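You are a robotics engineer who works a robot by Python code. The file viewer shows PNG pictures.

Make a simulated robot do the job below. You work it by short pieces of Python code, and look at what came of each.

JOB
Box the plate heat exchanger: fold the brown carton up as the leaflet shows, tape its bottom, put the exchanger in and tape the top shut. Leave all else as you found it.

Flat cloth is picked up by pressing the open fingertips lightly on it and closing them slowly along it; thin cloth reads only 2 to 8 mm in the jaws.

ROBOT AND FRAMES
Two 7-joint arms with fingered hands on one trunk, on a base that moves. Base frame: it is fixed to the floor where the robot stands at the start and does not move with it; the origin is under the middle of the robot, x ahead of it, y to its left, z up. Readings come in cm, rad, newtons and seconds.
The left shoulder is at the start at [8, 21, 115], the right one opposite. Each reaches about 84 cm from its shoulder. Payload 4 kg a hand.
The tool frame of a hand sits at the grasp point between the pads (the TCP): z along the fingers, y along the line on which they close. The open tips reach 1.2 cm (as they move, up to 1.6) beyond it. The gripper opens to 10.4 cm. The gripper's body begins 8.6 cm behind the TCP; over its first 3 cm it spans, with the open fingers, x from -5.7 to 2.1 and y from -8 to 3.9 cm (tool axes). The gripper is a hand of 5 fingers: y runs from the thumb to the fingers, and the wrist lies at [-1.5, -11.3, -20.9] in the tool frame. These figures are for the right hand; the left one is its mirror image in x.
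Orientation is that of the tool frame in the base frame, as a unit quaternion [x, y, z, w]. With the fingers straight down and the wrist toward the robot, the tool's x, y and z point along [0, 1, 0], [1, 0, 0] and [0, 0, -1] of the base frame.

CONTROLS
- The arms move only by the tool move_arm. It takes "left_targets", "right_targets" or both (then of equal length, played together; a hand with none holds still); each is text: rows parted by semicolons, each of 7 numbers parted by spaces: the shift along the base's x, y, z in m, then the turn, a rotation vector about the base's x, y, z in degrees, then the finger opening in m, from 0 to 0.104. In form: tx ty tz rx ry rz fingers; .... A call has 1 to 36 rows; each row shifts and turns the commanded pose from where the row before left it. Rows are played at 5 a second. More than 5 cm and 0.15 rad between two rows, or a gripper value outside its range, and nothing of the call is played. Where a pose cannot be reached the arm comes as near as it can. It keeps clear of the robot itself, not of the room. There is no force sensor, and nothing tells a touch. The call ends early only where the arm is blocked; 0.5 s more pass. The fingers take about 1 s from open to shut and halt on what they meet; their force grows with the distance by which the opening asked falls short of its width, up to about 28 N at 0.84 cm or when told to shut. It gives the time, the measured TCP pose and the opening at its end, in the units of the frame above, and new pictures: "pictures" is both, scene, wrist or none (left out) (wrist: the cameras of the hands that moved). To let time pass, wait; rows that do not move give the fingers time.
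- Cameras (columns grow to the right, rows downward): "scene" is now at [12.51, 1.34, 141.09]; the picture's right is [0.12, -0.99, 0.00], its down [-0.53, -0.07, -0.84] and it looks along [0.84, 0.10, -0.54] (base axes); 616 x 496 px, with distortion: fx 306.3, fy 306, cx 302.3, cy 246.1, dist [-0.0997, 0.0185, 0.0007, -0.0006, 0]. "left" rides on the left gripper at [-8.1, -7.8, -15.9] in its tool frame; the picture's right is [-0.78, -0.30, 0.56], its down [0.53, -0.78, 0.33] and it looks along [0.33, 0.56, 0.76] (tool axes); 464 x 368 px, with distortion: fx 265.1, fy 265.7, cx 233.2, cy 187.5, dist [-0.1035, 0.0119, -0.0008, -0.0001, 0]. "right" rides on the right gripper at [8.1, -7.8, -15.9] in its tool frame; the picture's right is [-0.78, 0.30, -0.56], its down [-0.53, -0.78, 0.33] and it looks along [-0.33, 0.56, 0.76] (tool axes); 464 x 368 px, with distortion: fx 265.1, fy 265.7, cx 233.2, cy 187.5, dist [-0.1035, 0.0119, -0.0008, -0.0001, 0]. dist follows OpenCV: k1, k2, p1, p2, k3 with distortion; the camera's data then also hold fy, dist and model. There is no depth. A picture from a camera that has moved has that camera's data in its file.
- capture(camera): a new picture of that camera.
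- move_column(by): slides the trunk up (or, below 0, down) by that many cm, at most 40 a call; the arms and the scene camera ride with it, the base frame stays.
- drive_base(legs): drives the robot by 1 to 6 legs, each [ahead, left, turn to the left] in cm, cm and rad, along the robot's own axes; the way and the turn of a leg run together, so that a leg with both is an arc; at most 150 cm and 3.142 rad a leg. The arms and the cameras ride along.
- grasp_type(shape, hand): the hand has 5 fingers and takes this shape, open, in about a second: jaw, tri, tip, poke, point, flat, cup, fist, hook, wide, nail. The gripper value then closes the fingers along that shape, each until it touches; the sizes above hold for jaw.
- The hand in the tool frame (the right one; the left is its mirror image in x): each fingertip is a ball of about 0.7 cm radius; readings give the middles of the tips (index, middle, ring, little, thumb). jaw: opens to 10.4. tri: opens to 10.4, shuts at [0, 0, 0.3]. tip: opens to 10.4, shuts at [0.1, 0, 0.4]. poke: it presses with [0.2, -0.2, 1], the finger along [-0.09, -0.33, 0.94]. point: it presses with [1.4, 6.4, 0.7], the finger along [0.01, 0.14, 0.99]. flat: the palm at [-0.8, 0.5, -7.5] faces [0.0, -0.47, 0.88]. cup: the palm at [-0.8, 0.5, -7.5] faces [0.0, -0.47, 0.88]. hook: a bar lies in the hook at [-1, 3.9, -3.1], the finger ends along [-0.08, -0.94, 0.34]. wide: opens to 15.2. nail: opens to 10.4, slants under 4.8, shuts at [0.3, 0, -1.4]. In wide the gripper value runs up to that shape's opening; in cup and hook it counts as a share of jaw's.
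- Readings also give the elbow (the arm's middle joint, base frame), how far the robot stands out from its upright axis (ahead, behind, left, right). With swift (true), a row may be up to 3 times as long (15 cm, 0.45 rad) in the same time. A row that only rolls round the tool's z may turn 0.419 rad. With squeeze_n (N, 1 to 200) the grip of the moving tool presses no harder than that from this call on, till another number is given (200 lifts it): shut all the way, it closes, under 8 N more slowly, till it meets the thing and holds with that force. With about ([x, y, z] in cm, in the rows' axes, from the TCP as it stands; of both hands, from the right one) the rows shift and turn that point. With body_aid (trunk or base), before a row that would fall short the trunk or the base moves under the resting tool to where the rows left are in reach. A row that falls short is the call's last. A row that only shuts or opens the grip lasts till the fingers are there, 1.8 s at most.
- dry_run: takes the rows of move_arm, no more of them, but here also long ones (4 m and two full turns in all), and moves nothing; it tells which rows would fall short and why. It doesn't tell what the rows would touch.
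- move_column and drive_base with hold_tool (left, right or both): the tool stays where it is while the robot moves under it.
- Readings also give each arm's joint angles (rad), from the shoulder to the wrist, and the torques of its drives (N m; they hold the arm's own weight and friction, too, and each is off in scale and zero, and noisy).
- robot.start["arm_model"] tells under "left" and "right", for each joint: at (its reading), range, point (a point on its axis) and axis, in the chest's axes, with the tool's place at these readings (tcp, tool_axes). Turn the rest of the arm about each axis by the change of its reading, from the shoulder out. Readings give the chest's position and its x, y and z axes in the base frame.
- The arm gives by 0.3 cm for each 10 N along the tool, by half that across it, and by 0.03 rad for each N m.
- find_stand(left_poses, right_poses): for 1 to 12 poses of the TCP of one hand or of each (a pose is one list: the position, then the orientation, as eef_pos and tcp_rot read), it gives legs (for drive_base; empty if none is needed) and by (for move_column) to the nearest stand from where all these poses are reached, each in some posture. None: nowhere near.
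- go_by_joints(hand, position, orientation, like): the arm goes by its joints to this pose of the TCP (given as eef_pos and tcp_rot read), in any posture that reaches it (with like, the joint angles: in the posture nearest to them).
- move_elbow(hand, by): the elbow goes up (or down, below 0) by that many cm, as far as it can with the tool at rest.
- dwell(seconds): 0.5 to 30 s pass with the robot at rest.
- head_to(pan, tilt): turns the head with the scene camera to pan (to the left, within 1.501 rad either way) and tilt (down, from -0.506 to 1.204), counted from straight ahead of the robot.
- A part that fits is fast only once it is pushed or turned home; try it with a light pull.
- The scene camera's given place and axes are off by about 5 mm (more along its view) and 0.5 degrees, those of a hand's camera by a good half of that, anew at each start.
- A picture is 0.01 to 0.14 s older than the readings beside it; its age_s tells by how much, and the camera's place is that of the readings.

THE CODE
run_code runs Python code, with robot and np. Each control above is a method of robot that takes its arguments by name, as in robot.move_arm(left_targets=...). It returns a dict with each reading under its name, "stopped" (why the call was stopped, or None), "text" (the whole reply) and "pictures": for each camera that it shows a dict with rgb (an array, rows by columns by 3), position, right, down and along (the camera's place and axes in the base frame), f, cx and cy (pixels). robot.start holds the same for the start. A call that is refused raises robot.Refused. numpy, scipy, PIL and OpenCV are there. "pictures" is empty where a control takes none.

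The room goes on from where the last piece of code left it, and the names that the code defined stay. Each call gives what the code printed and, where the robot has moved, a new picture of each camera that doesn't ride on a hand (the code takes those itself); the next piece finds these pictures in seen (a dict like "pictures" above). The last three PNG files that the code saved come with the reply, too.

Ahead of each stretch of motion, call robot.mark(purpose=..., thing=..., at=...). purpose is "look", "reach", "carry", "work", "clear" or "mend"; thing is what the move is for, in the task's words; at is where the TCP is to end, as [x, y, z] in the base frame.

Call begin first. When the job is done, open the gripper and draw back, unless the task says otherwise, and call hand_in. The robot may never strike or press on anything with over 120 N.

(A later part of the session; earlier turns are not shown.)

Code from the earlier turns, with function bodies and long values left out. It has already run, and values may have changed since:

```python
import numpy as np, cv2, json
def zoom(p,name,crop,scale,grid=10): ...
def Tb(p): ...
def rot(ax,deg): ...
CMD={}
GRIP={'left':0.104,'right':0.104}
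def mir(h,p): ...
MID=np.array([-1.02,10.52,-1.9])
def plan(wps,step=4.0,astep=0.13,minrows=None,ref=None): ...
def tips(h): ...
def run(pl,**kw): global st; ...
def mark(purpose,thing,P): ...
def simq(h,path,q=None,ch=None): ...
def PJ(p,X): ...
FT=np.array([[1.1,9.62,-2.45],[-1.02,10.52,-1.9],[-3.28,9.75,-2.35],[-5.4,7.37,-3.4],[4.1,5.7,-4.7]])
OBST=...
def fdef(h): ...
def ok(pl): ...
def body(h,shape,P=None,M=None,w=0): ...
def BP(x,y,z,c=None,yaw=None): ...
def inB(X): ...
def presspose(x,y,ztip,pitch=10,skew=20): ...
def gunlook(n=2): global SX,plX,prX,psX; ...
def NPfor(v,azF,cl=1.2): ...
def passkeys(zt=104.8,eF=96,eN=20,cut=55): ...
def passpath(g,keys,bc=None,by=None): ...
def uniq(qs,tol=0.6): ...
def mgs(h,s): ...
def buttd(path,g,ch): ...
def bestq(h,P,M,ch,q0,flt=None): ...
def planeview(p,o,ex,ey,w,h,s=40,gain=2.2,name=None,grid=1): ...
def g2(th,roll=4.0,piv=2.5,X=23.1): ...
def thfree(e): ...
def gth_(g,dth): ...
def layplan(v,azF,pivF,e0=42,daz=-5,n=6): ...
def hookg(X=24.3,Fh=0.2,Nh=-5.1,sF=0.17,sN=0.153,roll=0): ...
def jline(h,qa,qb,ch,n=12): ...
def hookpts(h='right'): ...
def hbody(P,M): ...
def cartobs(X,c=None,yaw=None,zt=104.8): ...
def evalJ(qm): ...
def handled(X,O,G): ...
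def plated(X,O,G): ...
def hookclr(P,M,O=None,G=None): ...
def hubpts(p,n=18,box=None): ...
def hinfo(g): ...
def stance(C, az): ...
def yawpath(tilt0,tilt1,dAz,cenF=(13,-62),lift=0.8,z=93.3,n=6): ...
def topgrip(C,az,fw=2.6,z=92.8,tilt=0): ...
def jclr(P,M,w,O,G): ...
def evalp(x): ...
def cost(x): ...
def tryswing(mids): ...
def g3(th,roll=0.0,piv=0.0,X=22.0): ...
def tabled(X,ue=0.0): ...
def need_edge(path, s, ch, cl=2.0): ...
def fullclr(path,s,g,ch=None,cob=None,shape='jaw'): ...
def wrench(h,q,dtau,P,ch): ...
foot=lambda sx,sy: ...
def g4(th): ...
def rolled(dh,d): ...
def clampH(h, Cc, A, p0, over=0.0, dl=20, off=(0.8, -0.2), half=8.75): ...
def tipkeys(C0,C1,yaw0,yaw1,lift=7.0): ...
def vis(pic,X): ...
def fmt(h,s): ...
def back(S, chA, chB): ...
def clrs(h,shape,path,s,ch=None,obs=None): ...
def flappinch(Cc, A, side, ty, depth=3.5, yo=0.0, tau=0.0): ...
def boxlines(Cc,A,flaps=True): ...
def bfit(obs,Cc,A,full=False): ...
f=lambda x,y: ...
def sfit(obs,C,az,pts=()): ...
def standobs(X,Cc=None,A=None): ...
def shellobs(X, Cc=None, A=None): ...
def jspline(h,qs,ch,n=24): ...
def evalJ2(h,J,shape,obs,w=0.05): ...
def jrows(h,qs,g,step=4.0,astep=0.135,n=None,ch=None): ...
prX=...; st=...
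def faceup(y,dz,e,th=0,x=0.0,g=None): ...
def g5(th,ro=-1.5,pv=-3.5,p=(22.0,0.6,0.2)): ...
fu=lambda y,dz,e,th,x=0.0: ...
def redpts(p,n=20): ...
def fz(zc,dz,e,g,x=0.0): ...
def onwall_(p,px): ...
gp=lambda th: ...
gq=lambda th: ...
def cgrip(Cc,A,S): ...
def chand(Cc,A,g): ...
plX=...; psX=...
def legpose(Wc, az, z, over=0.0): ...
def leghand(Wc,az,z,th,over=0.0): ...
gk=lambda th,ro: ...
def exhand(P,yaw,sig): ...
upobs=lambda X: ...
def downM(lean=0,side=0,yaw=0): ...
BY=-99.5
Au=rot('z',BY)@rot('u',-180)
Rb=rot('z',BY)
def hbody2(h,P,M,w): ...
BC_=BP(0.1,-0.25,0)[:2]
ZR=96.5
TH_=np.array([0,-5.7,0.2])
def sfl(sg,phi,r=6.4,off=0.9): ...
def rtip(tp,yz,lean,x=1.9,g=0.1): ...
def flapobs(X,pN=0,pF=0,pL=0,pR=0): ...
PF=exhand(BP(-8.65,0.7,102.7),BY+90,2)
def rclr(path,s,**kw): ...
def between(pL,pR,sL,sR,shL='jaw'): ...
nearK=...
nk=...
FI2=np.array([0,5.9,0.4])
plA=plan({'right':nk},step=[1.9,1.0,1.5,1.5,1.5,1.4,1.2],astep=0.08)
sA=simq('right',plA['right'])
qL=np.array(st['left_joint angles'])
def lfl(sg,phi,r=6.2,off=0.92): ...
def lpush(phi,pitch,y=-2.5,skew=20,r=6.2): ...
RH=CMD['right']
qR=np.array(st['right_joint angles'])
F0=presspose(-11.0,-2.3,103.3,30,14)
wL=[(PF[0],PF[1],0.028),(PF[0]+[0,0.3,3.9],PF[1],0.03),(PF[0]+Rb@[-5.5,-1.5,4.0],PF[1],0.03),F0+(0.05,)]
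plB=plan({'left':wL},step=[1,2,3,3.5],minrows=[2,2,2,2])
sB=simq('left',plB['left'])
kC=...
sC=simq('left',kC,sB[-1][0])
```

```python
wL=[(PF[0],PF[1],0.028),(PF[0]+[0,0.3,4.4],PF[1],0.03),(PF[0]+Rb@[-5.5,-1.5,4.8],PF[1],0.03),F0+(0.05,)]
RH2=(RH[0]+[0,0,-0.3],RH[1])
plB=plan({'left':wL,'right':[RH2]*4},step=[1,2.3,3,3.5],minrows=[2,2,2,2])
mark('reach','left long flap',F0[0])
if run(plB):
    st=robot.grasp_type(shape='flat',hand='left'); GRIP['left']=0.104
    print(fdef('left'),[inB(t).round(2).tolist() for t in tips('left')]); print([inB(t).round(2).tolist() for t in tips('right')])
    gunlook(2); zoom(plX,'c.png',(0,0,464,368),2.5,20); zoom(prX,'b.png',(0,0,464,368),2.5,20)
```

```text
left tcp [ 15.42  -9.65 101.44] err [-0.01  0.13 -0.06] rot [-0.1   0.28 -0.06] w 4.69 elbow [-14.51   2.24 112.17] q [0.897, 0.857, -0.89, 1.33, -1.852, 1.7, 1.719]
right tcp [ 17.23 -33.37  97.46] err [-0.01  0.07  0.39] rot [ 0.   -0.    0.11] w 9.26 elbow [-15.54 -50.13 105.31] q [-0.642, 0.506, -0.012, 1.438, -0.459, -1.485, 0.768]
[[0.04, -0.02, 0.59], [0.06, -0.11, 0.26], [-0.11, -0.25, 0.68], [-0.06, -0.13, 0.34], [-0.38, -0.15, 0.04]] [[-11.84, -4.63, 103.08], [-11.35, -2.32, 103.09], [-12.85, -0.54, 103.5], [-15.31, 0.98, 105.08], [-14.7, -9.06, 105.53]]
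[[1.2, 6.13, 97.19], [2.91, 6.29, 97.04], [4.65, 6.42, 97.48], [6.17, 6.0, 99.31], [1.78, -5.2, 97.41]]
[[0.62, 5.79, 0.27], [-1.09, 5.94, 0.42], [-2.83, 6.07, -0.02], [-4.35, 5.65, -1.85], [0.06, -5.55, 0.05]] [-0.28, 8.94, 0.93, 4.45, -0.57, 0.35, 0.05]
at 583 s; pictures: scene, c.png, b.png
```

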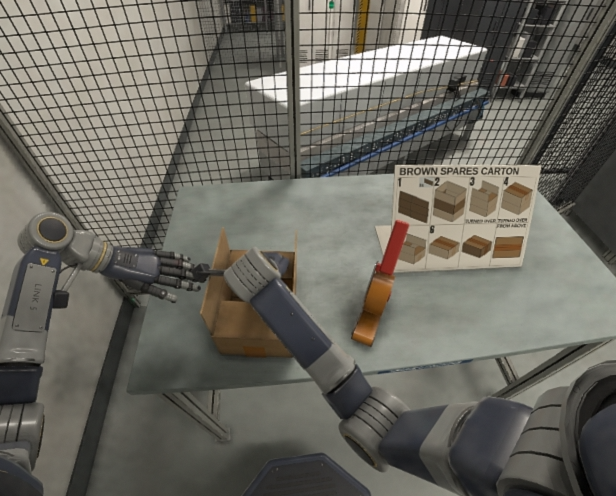

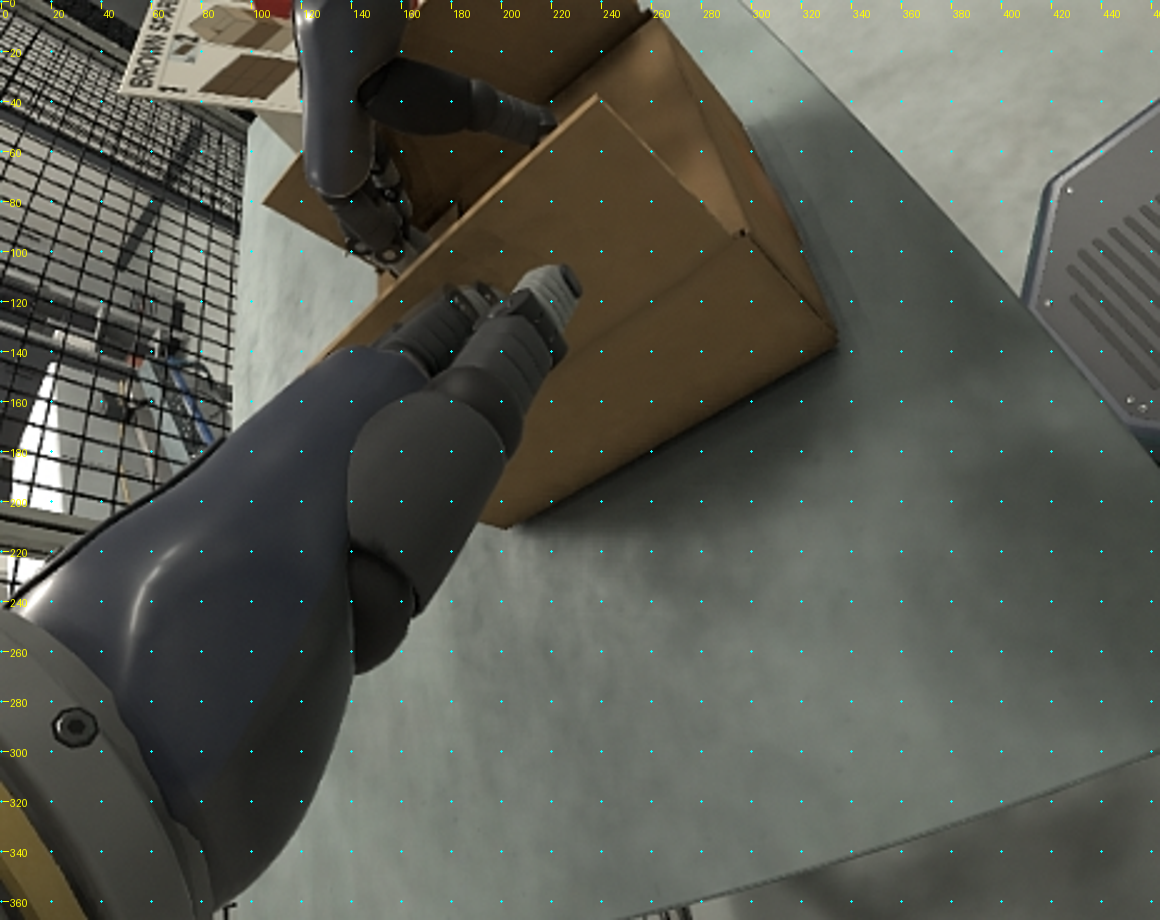

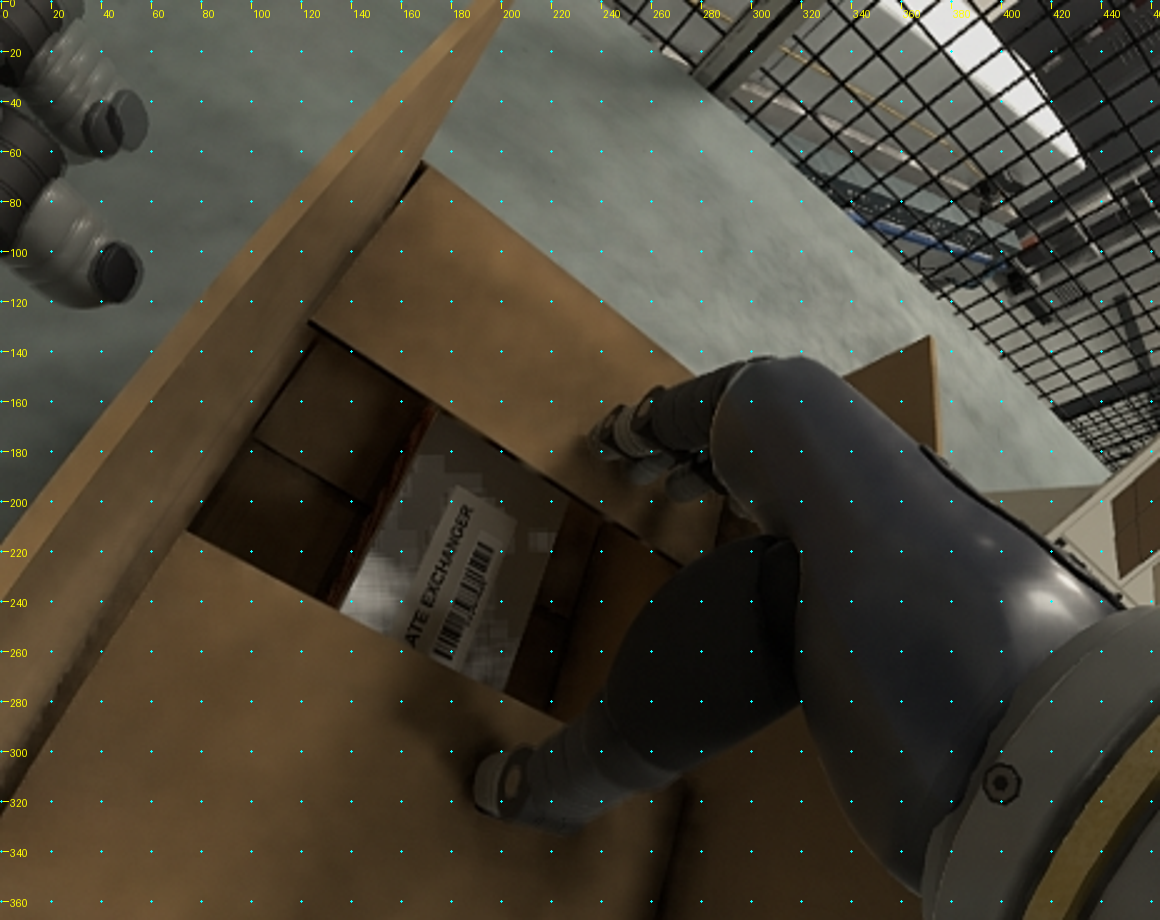

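```python
plC=plan({'left':kC},step=[1.3,1.2,1.2,1.2,1.1,0.8,0.5],astep=0.07,ref=MID); print(len(plC['left']))
tL0=np.array(st['left_joint torques'])
mark('work','left long flap',kC[-1][0])
if ok(plC) and run(plC):
    print(fdef('left'),[inB(t).round(2).tolist() for t in tips('left')],st['left_joint torques']); print([inB(t).round(2).tolist() for t in tips('right')])
    gunlook(2); zoom(plX,'c.png',(0,0,464,368),2.5,20); zoom(prX,'b.png',(0,0,464,368),2.5,20); zoom(psX,'a.png',(150,190,330,380),5)
```

```text
18
dry [18] every row is in reach
left fingertips at the last pose, as now bent (base frame): [[72.0, 14.5, 97.2], [74.6, 14.7, 97.1], [76.0, 16.7, 97.4], [76.5, 19.9, 98.2], [67.3, 16.7, 98.0]]
left tcp [ 12.95 -19.23  92.78] err [0.15 0.16 0.45] rot [-1.96 -0.13  0.51] w 0.0 elbow [-19.91  -4.34 105.94] q [0.934, 0.504, -0.909, 1.304, -1.801, 1.477, 1.614]
[[-0.08, 0.06, -0.26], [-0.07, 0.14, -0.52], [0.06, -0.11, -0.06], [0.1, 0.07, -0.17], [0.11, -0.03, 0.01]] [[-2.87, -4.75, 98.2], [-2.53, -2.36, 98.35], [-4.48, -0.52, 98.31], [-7.46, 0.65, 98.82], [-6.17, -9.0, 98.68]] [-1.69, 7.21, -1.97, 4.3, -1.0, 0.57, -0.1]
[[1.23, 6.28, 96.98], [2.88, 6.34, 96.89], [4.68, 6.57, 97.28], [6.2, 6.15, 99.11], [1.84, -5.14, 97.12]]
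[[0.62, 5.79, 0.27], [-1.03, 5.85, 0.37], [-2.83, 6.07, -0.02], [-4.35, 5.65, -1.85], [0.07, -5.63, 0.09]] [-0.98, 9.69, 0.56, 5.03, -0.49, 0.33, 0.21]
at 589 s; pictures: scene, c.png, b.png, a.png
```

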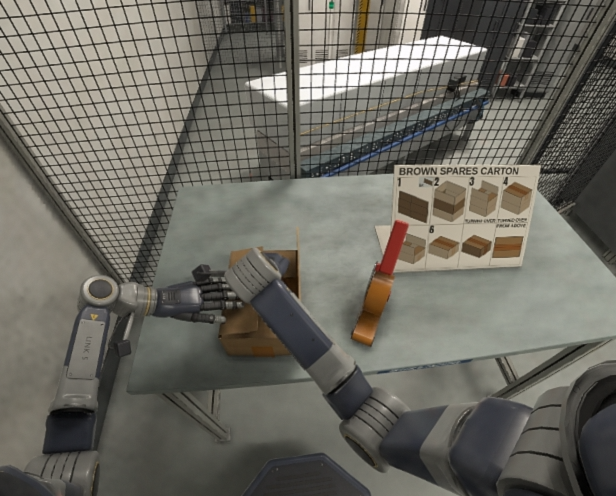

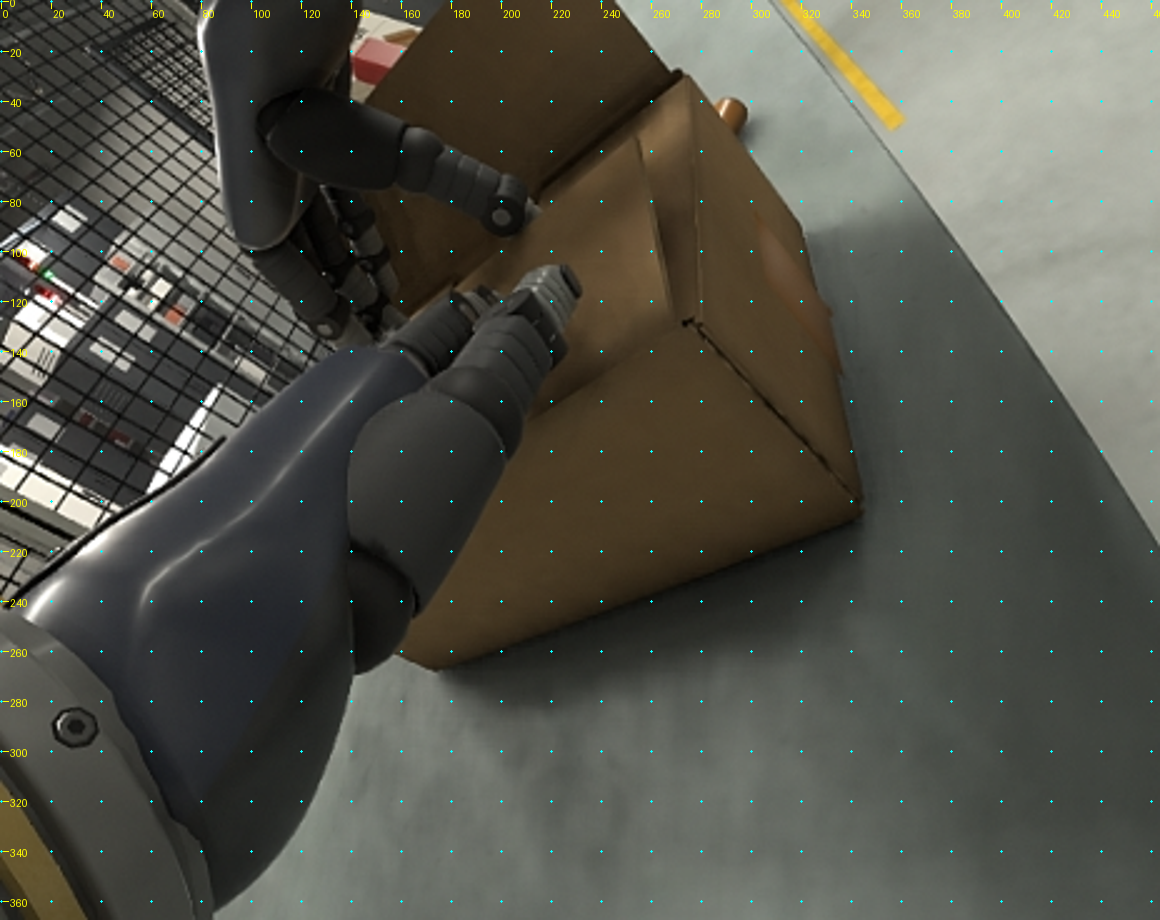

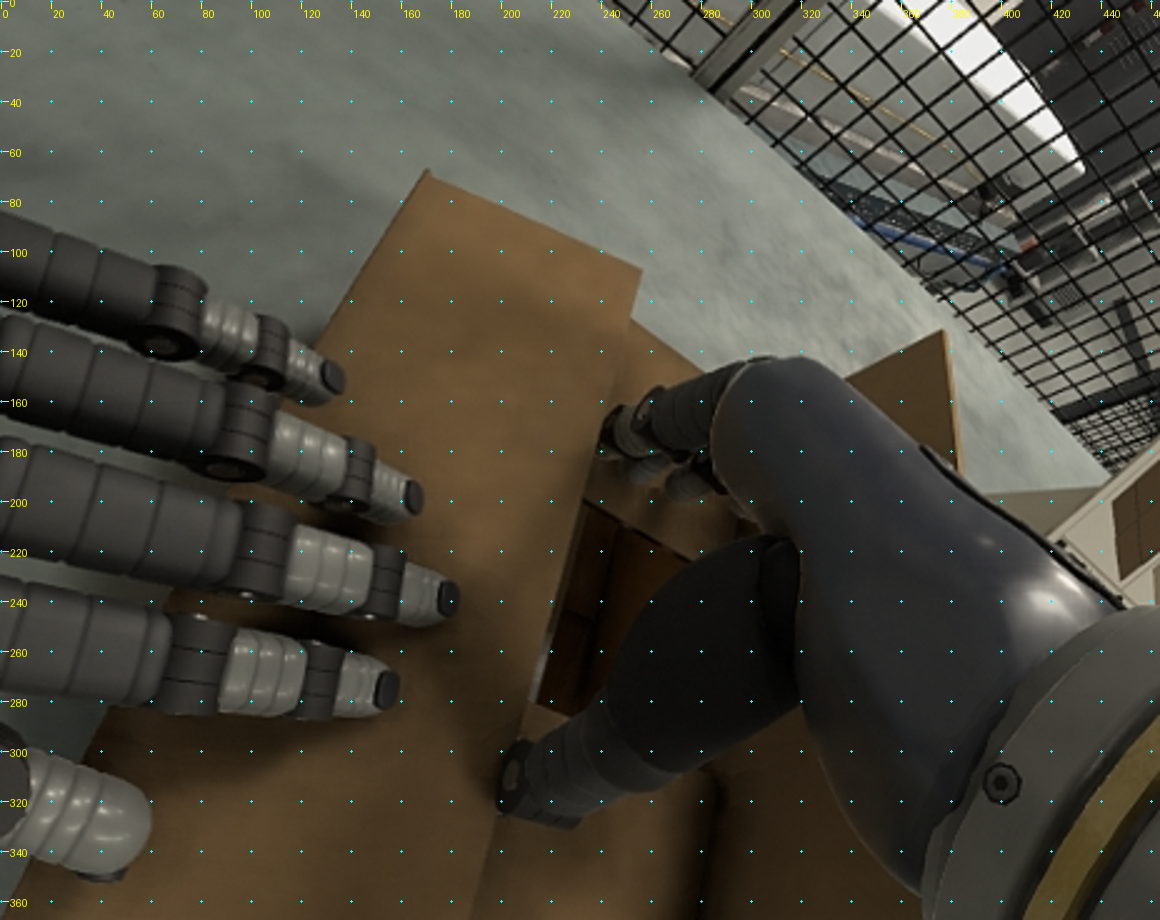

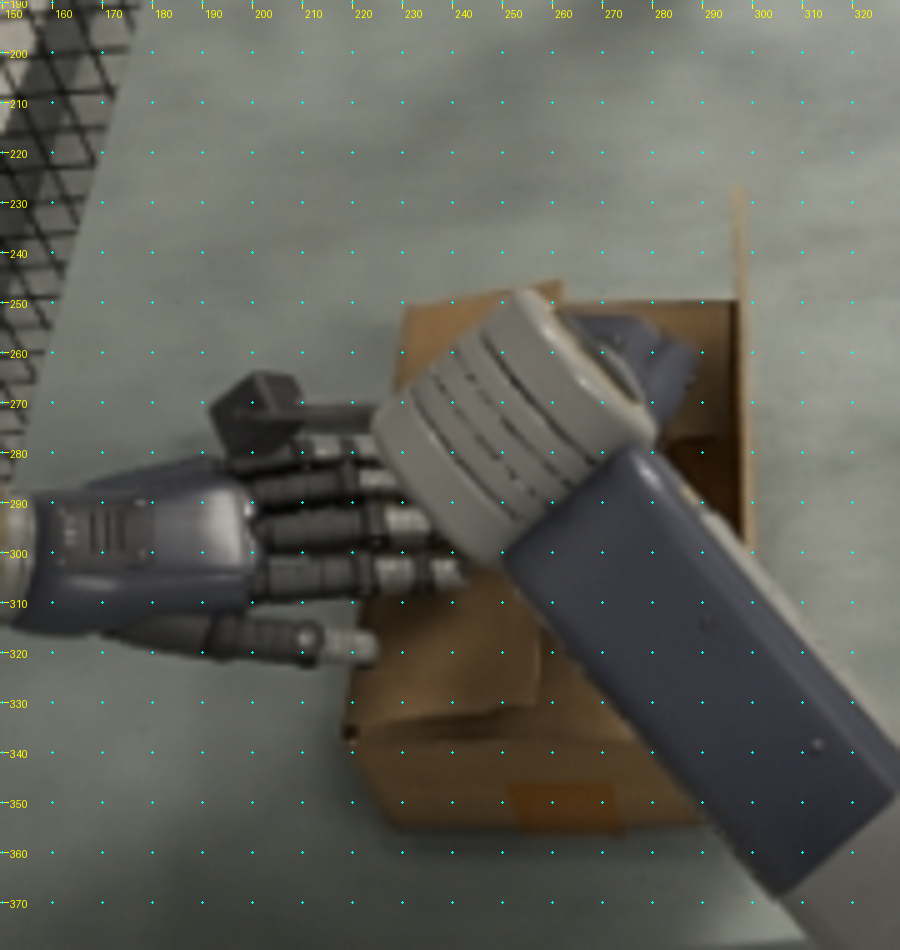

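```python
from scipy.optimize import least_squares
def fitc(obs,x0=None,free=(0,1,2),pr=None,show=True):
    """obs: (pic,px,py,(x,y,z) in box frame or callable(extra)); params u,v,yaw,extra..."""
    x0=np.array([*BC_,BY] if x0 is None else x0,float)
    def res(x):
        r=[]
        for p,a,b,L in obs:
            L=L(x[3:]) if callable(L) else L
            X=np.r_[x[:2],0]+rot('z',x[2])@np.array(L,float); d=np.linalg.norm(X-Tb(p['position']))
            r+=list((PJ(p,X)[0]-[a,b])*d/p['f'])
        return np.array(r)
    s=least_squares(res,x0,loss='soft_l1',f_scale=0.25)
    if show: print('fit',s.x.round(2),'res',s.fun.reshape(-1,2).round(2).tolist())
    return s.x
ftip=lambda sy: (lambda e:(-8.6+8.4*np.sin(np.radians(e[0])),sy*11.7,ZR+0.15+8.4*np.cos(np.radians(e[0]))))
rt=lambda sy: (lambda e:(8.6-8.4*np.sin(np.radians(e[1])),sy*11.7,ZR+8.4*np.cos(np.radians(e[1]))))
ob=[(plX,344.5,203,(-8.7,-12.1,86.2)),(plX,275.5,128,(-8.6,-12,ZR)),(plX,272,29,(8.6,-12,ZR)),(plX,175,267,(-8.7,12.1,86.2)),(plX,254,54,ftip(-1)),
    (prX,170,68,(-8.6,12,ZR)),(prX,256,107,ftip(1)),(prX,377,132,rt(1)),
    (psX,231,250.5,(-8.6,12,ZR)),(psX,219.5,336,(-8.6,-12,ZR)),(psX,228,355.5,(-8.7,-12.1,86.2)),(psX,296.5,250,(8.6,12,ZR)),(psX,297.5,227,rt(1)),(psX,262,245.5,ftip(1)),(psX,257,330.5,ftip(-1))]
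xf=fitc(ob,[*BC_,BY,80,0]); print(BC_,BY)
```

```text
fit [ 17.74 -32.58 -94.08  78.39  -1.23] res [[0.35, 0.12], [-0.09, -0.22], [-0.37, -0.01], [-0.23, 0.33], [0.02, -0.25], [0.26, -0.07], [0.07, 0.3], [0.21, -0.2], [0.06, -0.02], [-0.2, 0.2], [-0.1, 0.14], [0.2, -0.42], [-0.0, -0.17], [-0.0, 0.04], [-0.08, 0.04]]
[ 17.19 -31.51] -99.5
at 589 s; pictures: none, as the robot has not moved
```

```python
BC_=xf[:2].copy(); BY=float(xf[2]); Rb=rot('z',BY); Cu=np.r_[BC_,91.3]; print(Au.round(2))
Au=Rb.copy()
print([inB(t).round(2).tolist() for t in tips('left')],[inB(t).round(2).tolist() for t in tips('right')])
LH=CMD['left']; qL=np.array(st['left_joint angles'])
print(inB(LH[0]+LH[1]@mir('left',MID)))
THs=lambda g: np.array([0,-(g*50+0.7),0.2])
def rpush(x,z,side,y=1.8,yaw=9,g=0.05,lean=0):
    M=downM(lean,side,yaw); return BP(x,y,z)-M@THs(g),M,g
for side in (-15,15):
  for yaw in (-9,9):
    p,M,g=rpush(9.5,103,side,yaw=yaw); print(side,yaw,'wrist',inB(p+M@[-1.5,-11.3,-20.9]).round(1),'index',inB(p+M@[0.6,3.2,0.35]).round(1))
```

```text
[[-0.17 -0.99  0.  ]
 [-0.99  0.17 -0.  ]
 [ 0.   -0.   -1.  ]]
[[-4.34, -5.09, 98.2], [-3.77, -2.74, 98.35], [-5.54, -0.73, 98.31], [-8.4, 0.72, 98.82], [-8.02, -9.01, 98.68]] [[0.79, 5.5, 96.98], [2.44, 5.41, 96.89], [4.25, 5.47, 97.28], [5.72, 4.91, 99.11], [0.31, -5.92, 97.12]]
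[-3.66 -2.89 97.1 ]
-15 -9 wrist [  4.3  -5.6 123.8] index [ 10.    8.2 102.7]
-15 9 wrist [  6.8  -6.8 123.8] index [  8.    8.  102.7]
15 -9 wrist [ 15.1  -7.3 123. ] index [  9.9   8.2 103. ]
15 9 wrist [ 17.6  -5.1 123. ] index [  7.9   8.  103. ]
at 589 s; pictures: none, as the robot has not moved
```

```python
RH=CMD['right']
w1=[(RH[0]+Rb@[1.0,0,0.1],RH[1],0.104)]
w2=[(RH[0]+Rb@[1.1,0.2,2.5],RH[1],0.1),rpush(2.0,105.5,5,y=-2.5,yaw=-7,g=0.08),rpush(7,107.8,11,y=0.3,yaw=-9,g=0.055),rpush(10.6,106.0,15,y=1.6,yaw=-9),rpush(10.5,103.2,15,yaw=-9)]
w3=[rpush(*lfl(1,p,r),s,yaw=-9) for p,r,s in ((0,6.6,15),(20,6.5,15),(40,6.3,13),(60,6.1,9),(78,6.0,4),(90,6.0,1))]
w3.append((w3[-1][0]+[0,0,-0.35],w3[-1][1],0.05))
plD=plan({'right':w1+w2},step=[0.5,1.6,3,3,2.5,1.6],astep=0.09); sD=simq('right',plD['right']); print(len(sD),fmt('right',sD))
print(rclr(plD['right'],sD,pN=None,pF=None,pL=85,pR=0))
between([LH]*len(sD),plD['right'],[(qL,)]*len(sD),sD,'flat')
sE=simq('right',w3,sD[-1][0]); print(fmt('right',sE),sE[-1][0]); between([LH]*len(sE),w3,[(qL,)]*len(sE),sE,'flat')
for k,ph in zip(w3,(0,20,40,60,78,90,90)):
    B=hbody2('right',*k); d=flapobs(B[:,:3],None,None,None,ph)-B[:,3]; print(ph,np.round([d[0],d[4],d[8],d[12],d[16],np.delete(d,[0,4,8,12,16]).min()],1))
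clrs('right','jaw',plD['right']+w3,sD+sE,obs={'leaf':OBST['leaflet']}); print(ok(plD))
```

```text
14 e0.0 m[1.2, 1.5, 2.4, 0.9, 2.4, 0.4, 2.2]
[0.2 0.6 0.6 0.7 0.7 0.4 0.5 1.4 1.2 1.8 1.5 1.3 1.  0.9]
between [ 3.5  3.8  4.   4.1  4.5  5.4  6.9  8.6 11.2 13.9 15.4 15.8 15.3 14.6]
e0.0 m[1.3, 1.6, 2.4, 0.9, 2.4, 0.6, 2.3] [-0.57  0.61  0.05  1.29 -0.46 -1.41  0.73]
between [13.7 11.7  9.7  7.9  6.7  6.3  6.3]
0 [ 0.4  2.   3.7  5.6 -0.1  0.3]
20 [ 0.4  1.7  3.3  5.5 -0.   1. ]
40 [0.4 1.4 2.7 4.8 0.  1.6]
60 [0.4 0.9 1.9 3.9 0.1 2. ]
78 [0.3 0.4 1.  2.8 0.2 2.1]
90 [0.2 0.  0.4 2.  0.2 1.9]
90 [-0.2 -0.3  0.   1.6 -0.2  1.6]
right {'leaf': (21.6, 13), 'gun': (12.5, 13)}
dry [14] every row is in reach
right fingertips at the last pose, as now bent (base frame): [[91.8, 4.3, 103.3], [92.2, 2.7, 102.8], [92.5, 1.0, 102.7], [92.4, -0.9, 104.0], [80.6, 2.2, 103.4]]
True
at 592 s; pictures: scene
```

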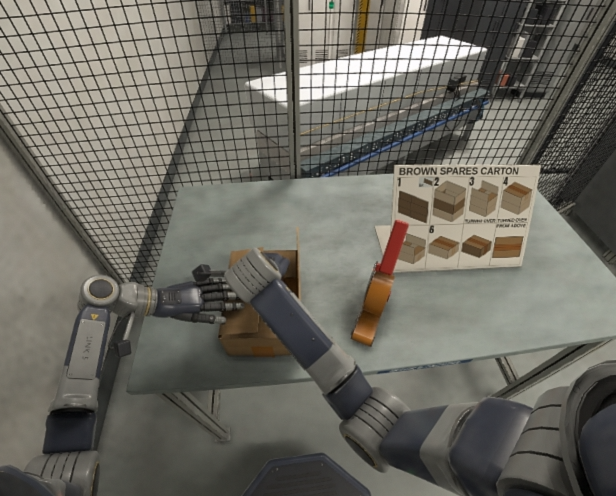

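```python
plD=plan({'right':w1+w2},step=[0.5,1.6,3,3,2.5,1.6],astep=0.09,minrows=[3,2,2,2,2,2])
mark('reach','right long flap',w2[-1][0]); run(plD)
print(fdef('left'),[inB(t).round(2).tolist() for t in tips('left')],st['left_joint torques']); print([inB(t).round(2).tolist() for t in tips('right')])
gunlook(2); zoom(plX,'c.png',(0,0,464,368),2.5,20); zoom(prX,'b.png',(0,0,464,368),2.5,20); zoom(psX,'a.png',(150,190,330,380),5)
```

```text
right tcp [ 22.05 -44.14 103.28] err [ 0.15 -0.18 -0.11] rot [-0.25  0.35  0.05] w 5.02 elbow [-14.36 -52.42 105.27] q [-0.4, 0.492, 0.187, 1.662, -0.166, -1.461, 0.494]
[[-0.06, -0.01, -0.1], [0.05, 0.07, 0.02], [0.06, -0.11, -0.06], [0.1, 0.07, -0.17], [0.11, -0.03, 0.01]] [[-4.09, -5.16, 97.82], [-3.61, -2.71, 97.6], [-5.16, -0.79, 98.09], [-8.0, 0.67, 98.66], [-7.68, -9.06, 98.52]] [-0.32, 8.79, -0.24, 4.39, -0.3, 0.17, -0.01]
[[11.05, 8.34, 102.99], [12.74, 8.28, 102.52], [14.36, 7.94, 102.56], [16.1, 7.79, 103.37], [10.6, 1.82, 103.05]]
[[0.58, 3.16, 0.44], [-1.16, 3.37, 0.46], [-2.75, 3.28, 0.01], [-4.23, 3.4, -1.22], [0.04, -3.35, 0.27]] [-0.49, 10.29, 0.1, 5.95, -0.23, 0.86, 0.1]
at 595 s; pictures: scene, c.png, b.png, a.png
```

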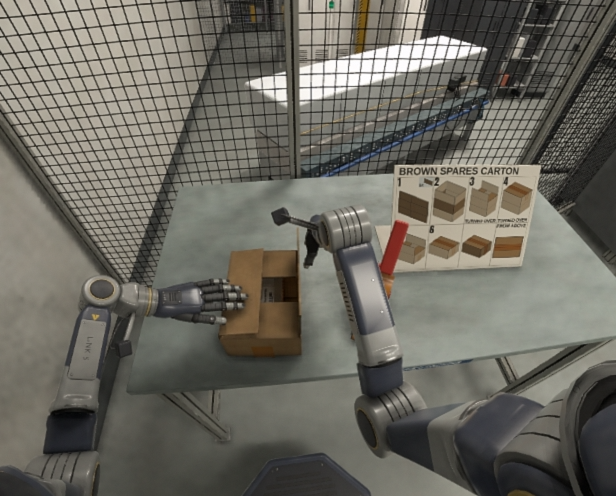

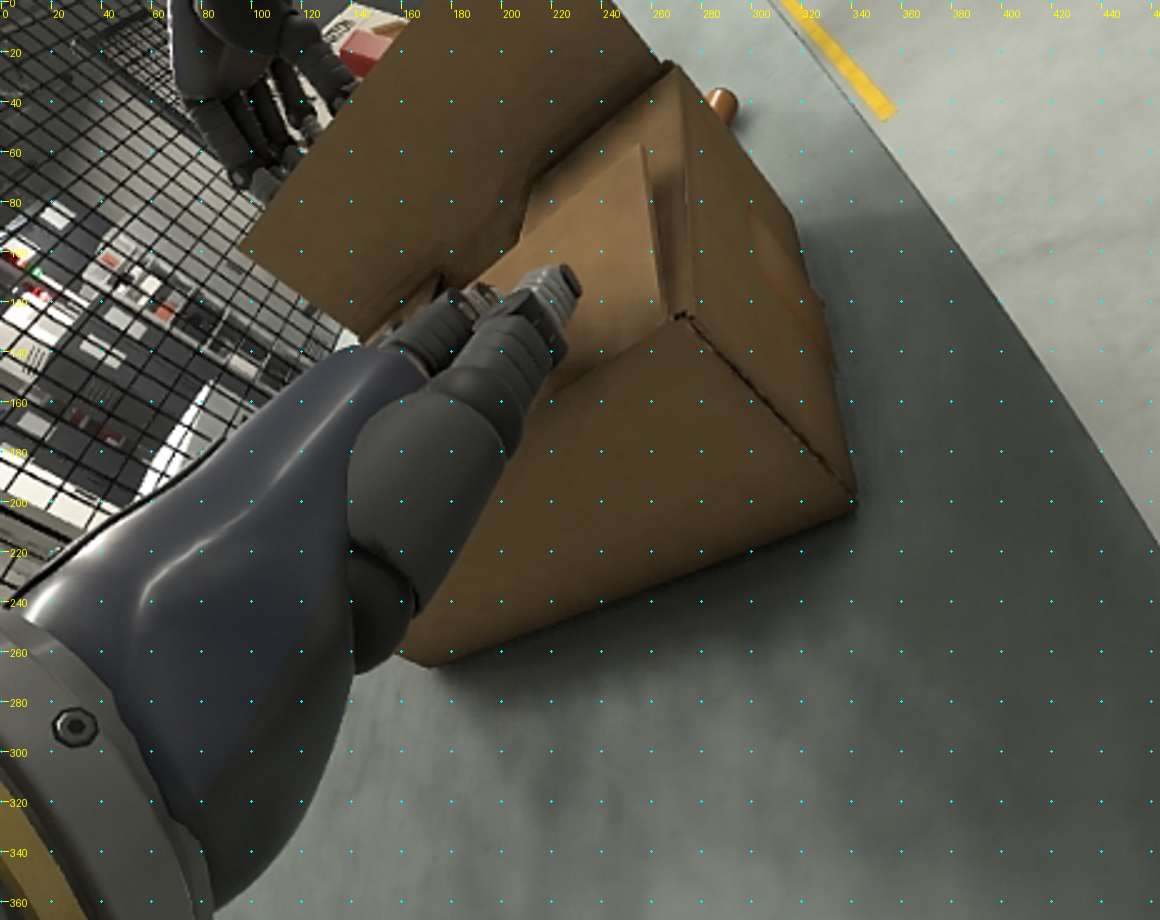

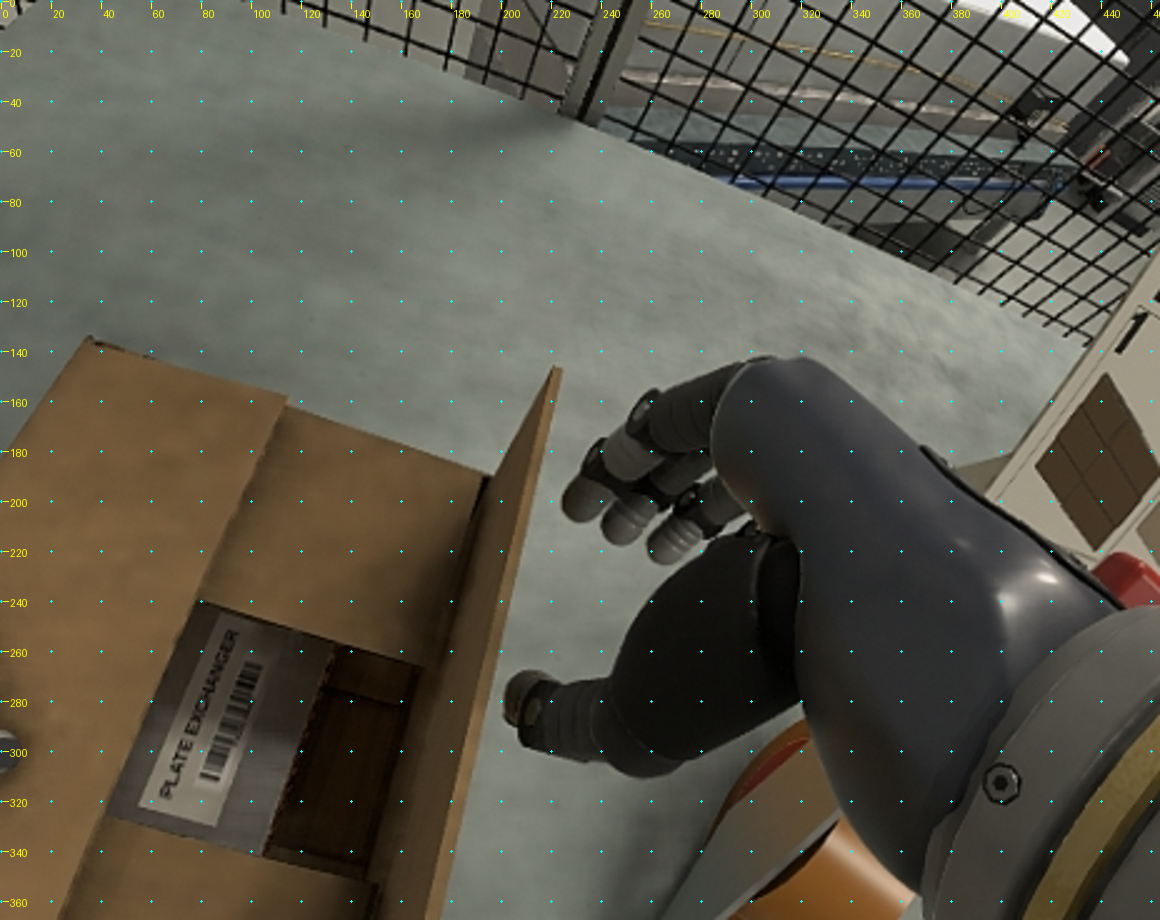

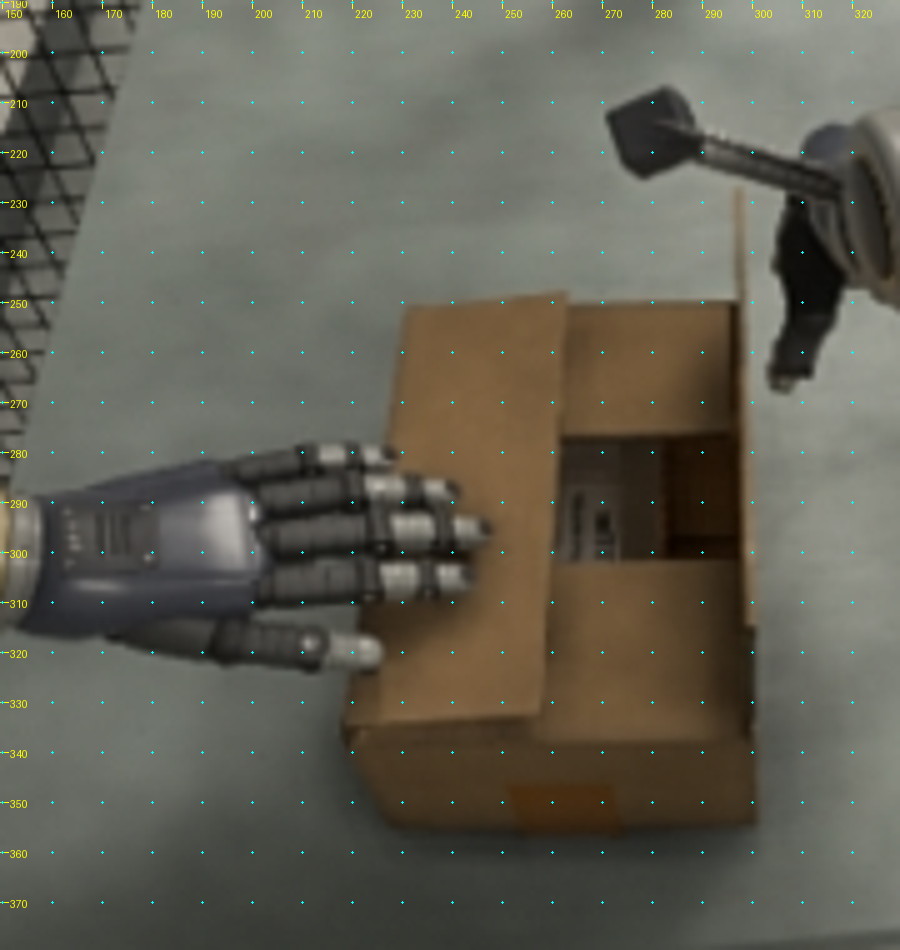

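```python
def sh(L): return lambda e:(L[0],L[1]+L[0]*np.radians(e[2]),L[2])
def shf(f): return lambda e:(lambda L:(L[0],L[1]+L[0]*np.radians(e[2]),L[2]))(f(e))
ob=[(plX,342.5,202,sh((-8.7,-12.1,86.2))),(plX,273,125.5,sh((-8.6,-12,ZR))),(plX,269,25,sh((8.6,-12,ZR))),(plX,172,266,sh((-8.7,12.1,86.2))),(plX,256.5,57,shf(ftip(-1))),(plX,94.5,99,shf(rt(1))),
    (prX,36,135,sh((-8.6,12,ZR))),(prX,114.5,157.5,shf(ftip(1))),(prX,222.5,146,shf(rt(1))),(prX,197,190,sh((8.6,12,ZR))),
    (psX,231,250.7,sh((-8.6,12,ZR))),(psX,218.5,335.5,sh((-8.6,-12,ZR))),(psX,228,355.5,sh((-8.7,-12.1,86.2))),(psX,300.5,354.5,sh((8.7,-12.1,86.2))),(psX,300.5,337,sh((8.6,-12,ZR))),(psX,297,250,sh((8.6,12,ZR))),(psX,297.5,227,shf(rt(1))),(psX,262.7,248,shf(ftip(1))),(psX,257.5,332.3,shf(ftip(-1)))]
xf=fitc(ob,[*BC_,BY,85,0,0]); print(BC_,BY)
```

```text
fit [ 17.73 -32.52 -94.19  84.39  -0.93  -1.38] res [[0.1, -0.01], [-0.35, -0.18], [-0.32, -0.3], [-0.31, 0.28], [0.01, -0.29], [-0.1, 0.05], [-0.06, -0.05], [0.04, 0.24], [0.14, 0.13], [0.17, 0.09], [0.03, -0.22], [-0.05, 0.15], [-0.18, -0.04], [0.09, 0.13], [-0.11, -0.26], [0.04, -0.22], [-0.08, 0.02], [-0.01, -0.02], [-0.04, 0.1]]
[ 17.74 -32.58] -94.08181614405147
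at 595 s; pictures: none, as the robot has not moved
```

```python
LH2=(LH[0]+[0,0,-0.75],LH[1])
plE=plan({'right':w3,'left':[LH2]*len(w3)},step=[0.6,1.2,1.2,1.2,1.1,0.8,0.4],astep=0.07); print(len(plE['right']))
mark('work','right long flap',w3[-1][0])
if ok(plE) and run(plE):
    print(fdef('left'),[inB(t).round(2).tolist() for t in tips('left')],st['left_joint torques']); print([inB(t).round(2).tolist() for t in tips('right')])
    gunlook(2); zoom(plX,'c.png',(0,0,464,368),2.5,20); zoom(prX,'b.png',(0,0,464,368),2.5,20); zoom(psX,'a.png',(150,190,330,380),5)
```

```text
13
dry [13, 13] every row is in reach
left fingertips at the last pose, as now bent (base frame): [[72.1, 14.4, 96.4], [74.6, 14.7, 96.3], [76.0, 16.7, 96.7], [76.5, 19.9, 97.4], [67.3, 16.7, 97.3]]
right fingertips at the last pose, as now bent (base frame): [[87.0, 11.5, 97.1], [87.3, 9.8, 97.1], [87.5, 8.2, 97.5], [87.8, 6.8, 98.7], [80.6, 10.0, 97.3]]
right tcp [ 22.43 -36.13  97.91] err [-0.04 -0.1   0.39] rot [ 0.06 -0.01  0.11] w 5.13 elbow [-13.01 -49.51 107.02] q [-0.56, 0.602, 0.038, 1.312, -0.447, -1.421, 0.726]
left tcp [ 12.96 -19.5   91.86] err [ 0.16 -0.11  0.28] rot [-1.46 -0.11  0.15] w 0.0 elbow [-19.53  -4.07 105.82] q [0.93, 0.497, -0.918, 1.293, -1.815, 1.463, 1.6]
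[[-0.06, -0.01, -0.1], [0.07, 0.01, -0.09], [0.06, -0.11, -0.06], [0.1, 0.07, -0.17], [0.11, -0.03, 0.01]] [[-4.12, -5.1, 97.06], [-3.68, -2.65, 96.96], [-5.19, -0.74, 97.31], [-8.04, 0.73, 97.85], [-7.72, -9.0, 97.72]] [-0.59, 8.54, -0.34, 3.95, -0.61, 0.31, 0.0]
[[3.08, 8.13, 97.55], [4.86, 8.08, 97.43], [6.43, 7.74, 97.85], [7.93, 7.63, 99.05], [2.28, 1.67, 97.62]]
[[0.61, 3.14, 0.37], [-1.16, 3.37, 0.46], [-2.75, 3.28, 0.01], [-4.23, 3.4, -1.22], [0.4, -3.36, 0.3]] [-0.87, 9.41, 0.36, 3.81, -0.31, 0.35, 0.01]
at 598 s; pictures: scene, c.png, b.png, a.png
```

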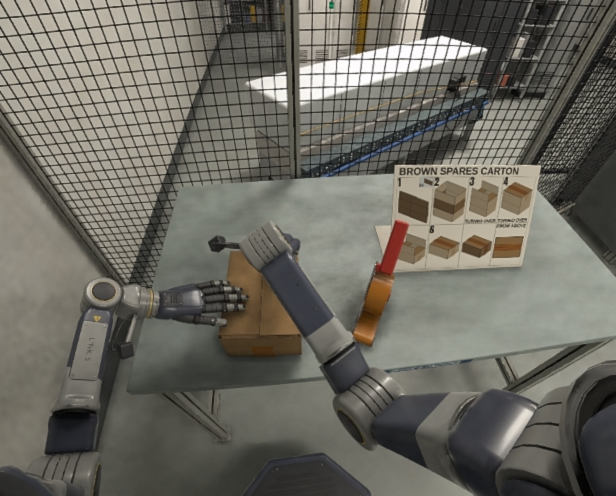

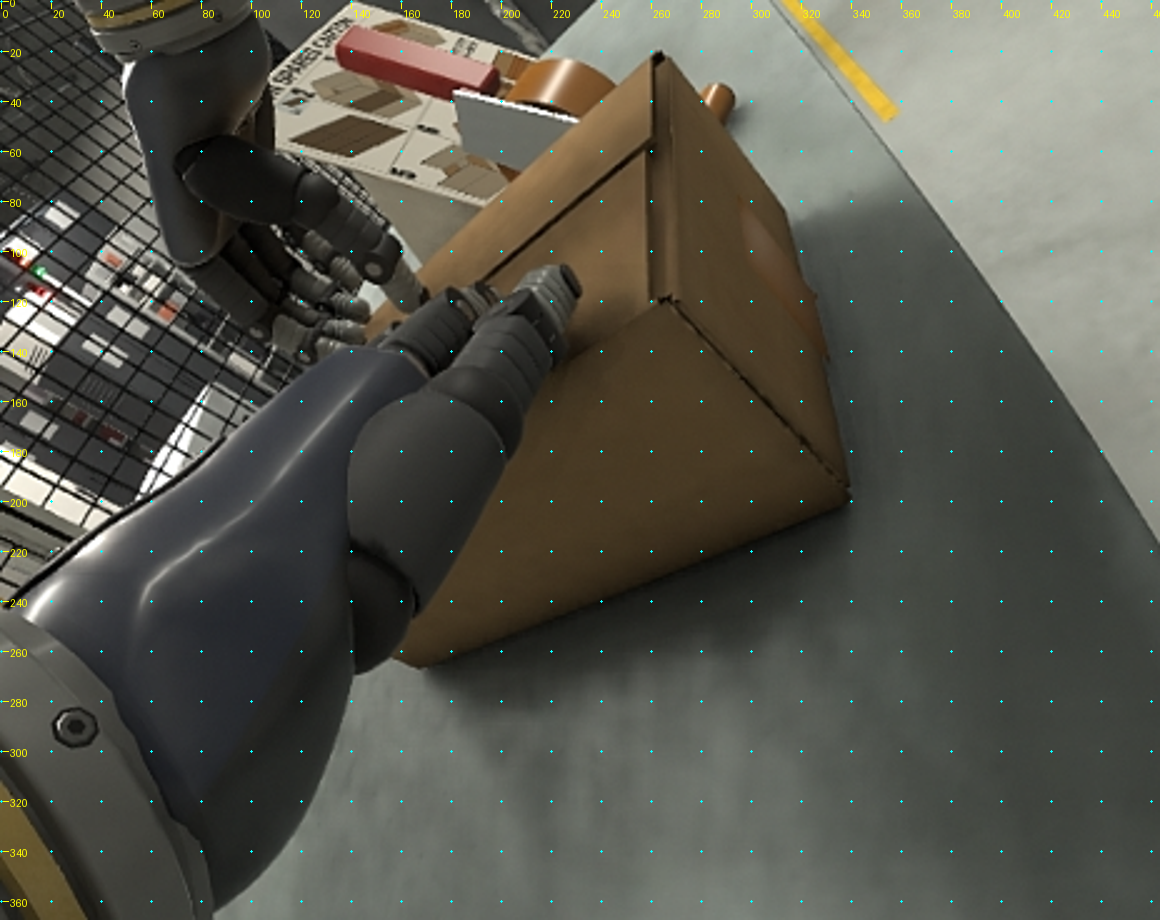

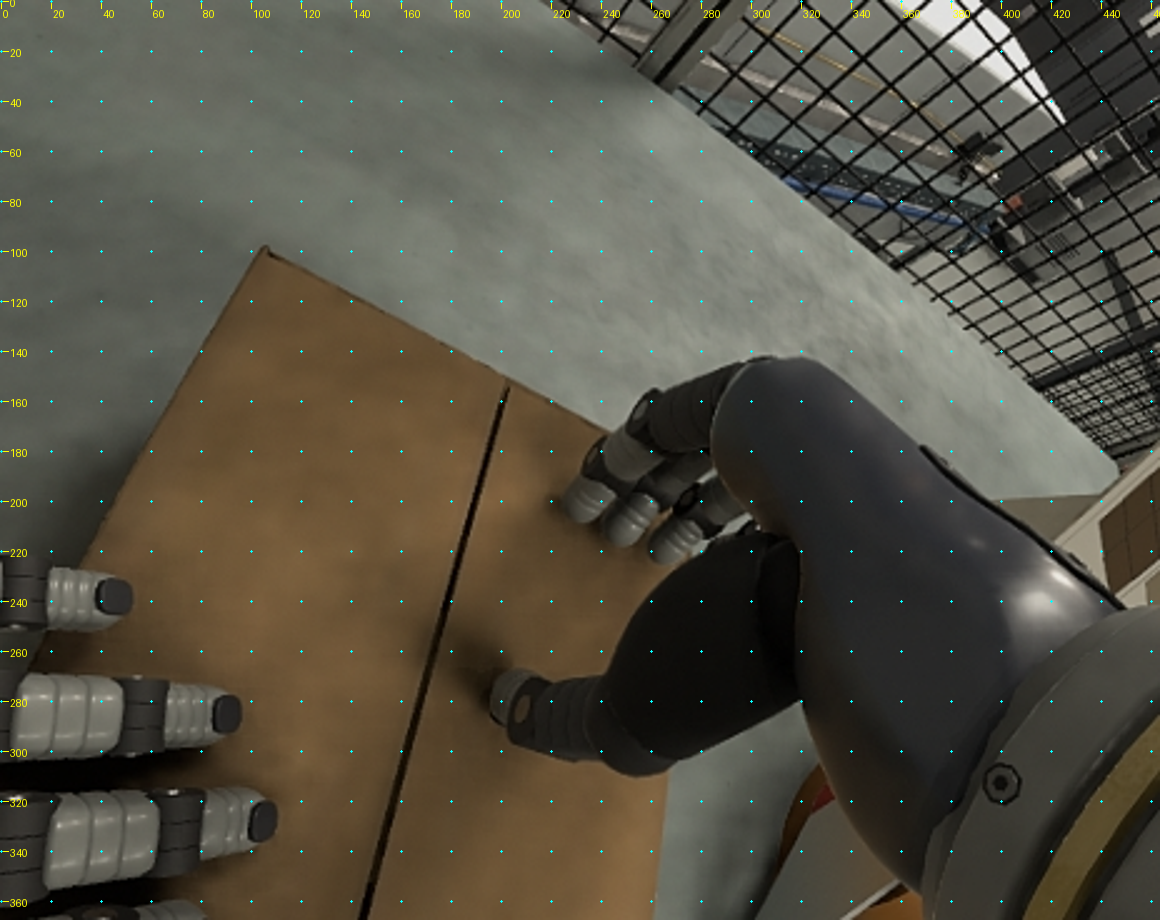

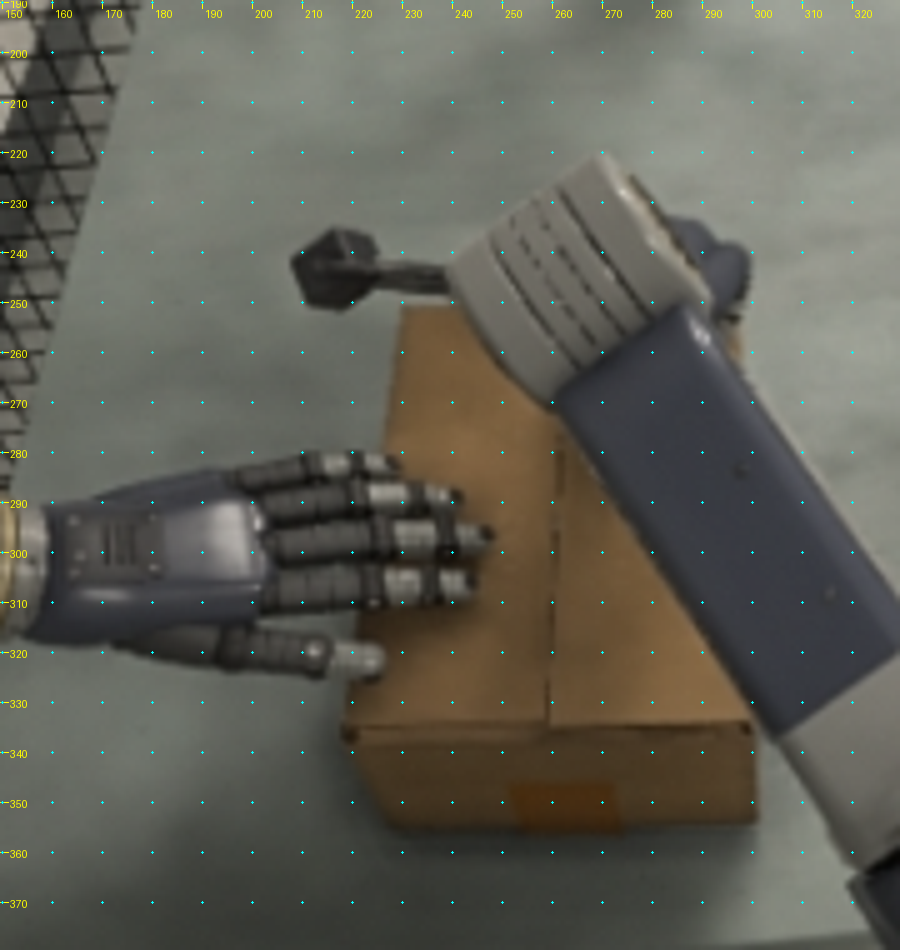

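```python
wl=[presspose(-3.4,-2.9,97.7,13,15),presspose(-0.5,-2.9,97.9,12,15),presspose(2.1,-2.9,97.6,11,15),presspose(2.4,-2.9,96.55,10,15)]
plF=plan({'left':wl},step=[0.8,1.5,1.4,0.6],ref=MID); sF=simq('left',plF['left']); print(fmt('left',sF))
RH=CMD['right']; qR=np.array(st['right_joint angles']); between(plF['left'],[RH+(0.05,)]*len(sF),sF,[(qR,)]*len(sF),'flat')
mark('work','long flaps',wl[-1][0])
if ok(plF) and run(plF):
    print(fdef('left'),[inB(t).round(2).tolist() for t in tips('left')],st['left_joint torques']); print([inB(t).round(2).tolist() for t in tips('right')])
    gunlook(2); zoom(plX,'c.png',(0,0,464,368),2.5,20); zoom(prX,'b.png',(0,0,464,368),2.5,20); zoom(psX,'a.png',(200,200,420,380),5)
```

```text
e0.0 m[0.9, 1.6, 1.6, 1.2, 1.0, 0.5, 1.3]
between [6.2 5.9 5.  3.5 2.4 1.8 1.7 1.7 1.7]
dry [9] every row is in reach
left fingertips at the last pose, as now bent (base frame): [[73.9, 8.6, 96.7], [76.4, 8.9, 96.6], [77.7, 10.9, 96.8], [78.3, 14.2, 97.3], [69.1, 10.9, 97.4]]
left tcp [ 12.19 -25.7   91.56] err [0.03 0.   0.18] rot [-1.06 -0.14 -0.11] w 9.59 elbow [-20.27  -6.36 105.24] q [0.846, 0.429, -0.946, 1.339, -1.831, 1.367, 1.688]
[[-0.06, -0.01, -0.1], [-0.02, 0.1, 0.02], [0.01, -0.02, 0.08], [0.1, 0.07, -0.17], [0.11, -0.03, 0.01]] [[1.87, -5.29, 97.12], [2.4, -2.9, 96.86], [0.86, -0.95, 97.1], [-2.09, 0.54, 97.62], [-1.74, -9.19, 97.7]] [-1.0, 6.86, -0.2, 4.02, -0.32, -0.01, 0.03]
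[[2.98, 8.15, 97.44], [4.68, 7.88, 97.36], [6.3, 7.69, 97.73], [7.8, 7.58, 98.93], [2.6, 1.73, 97.51]]
[[0.6, 3.22, 0.35], [-1.13, 3.22, 0.4], [-2.75, 3.28, 0.01], [-4.23, 3.4, -1.22], [-0.01, -3.18, 0.27]] [-0.41, 10.23, 0.52, 4.85, -0.53, 0.39, 0.08]
at 601 s; pictures: scene, c.png, b.png, a.png
```

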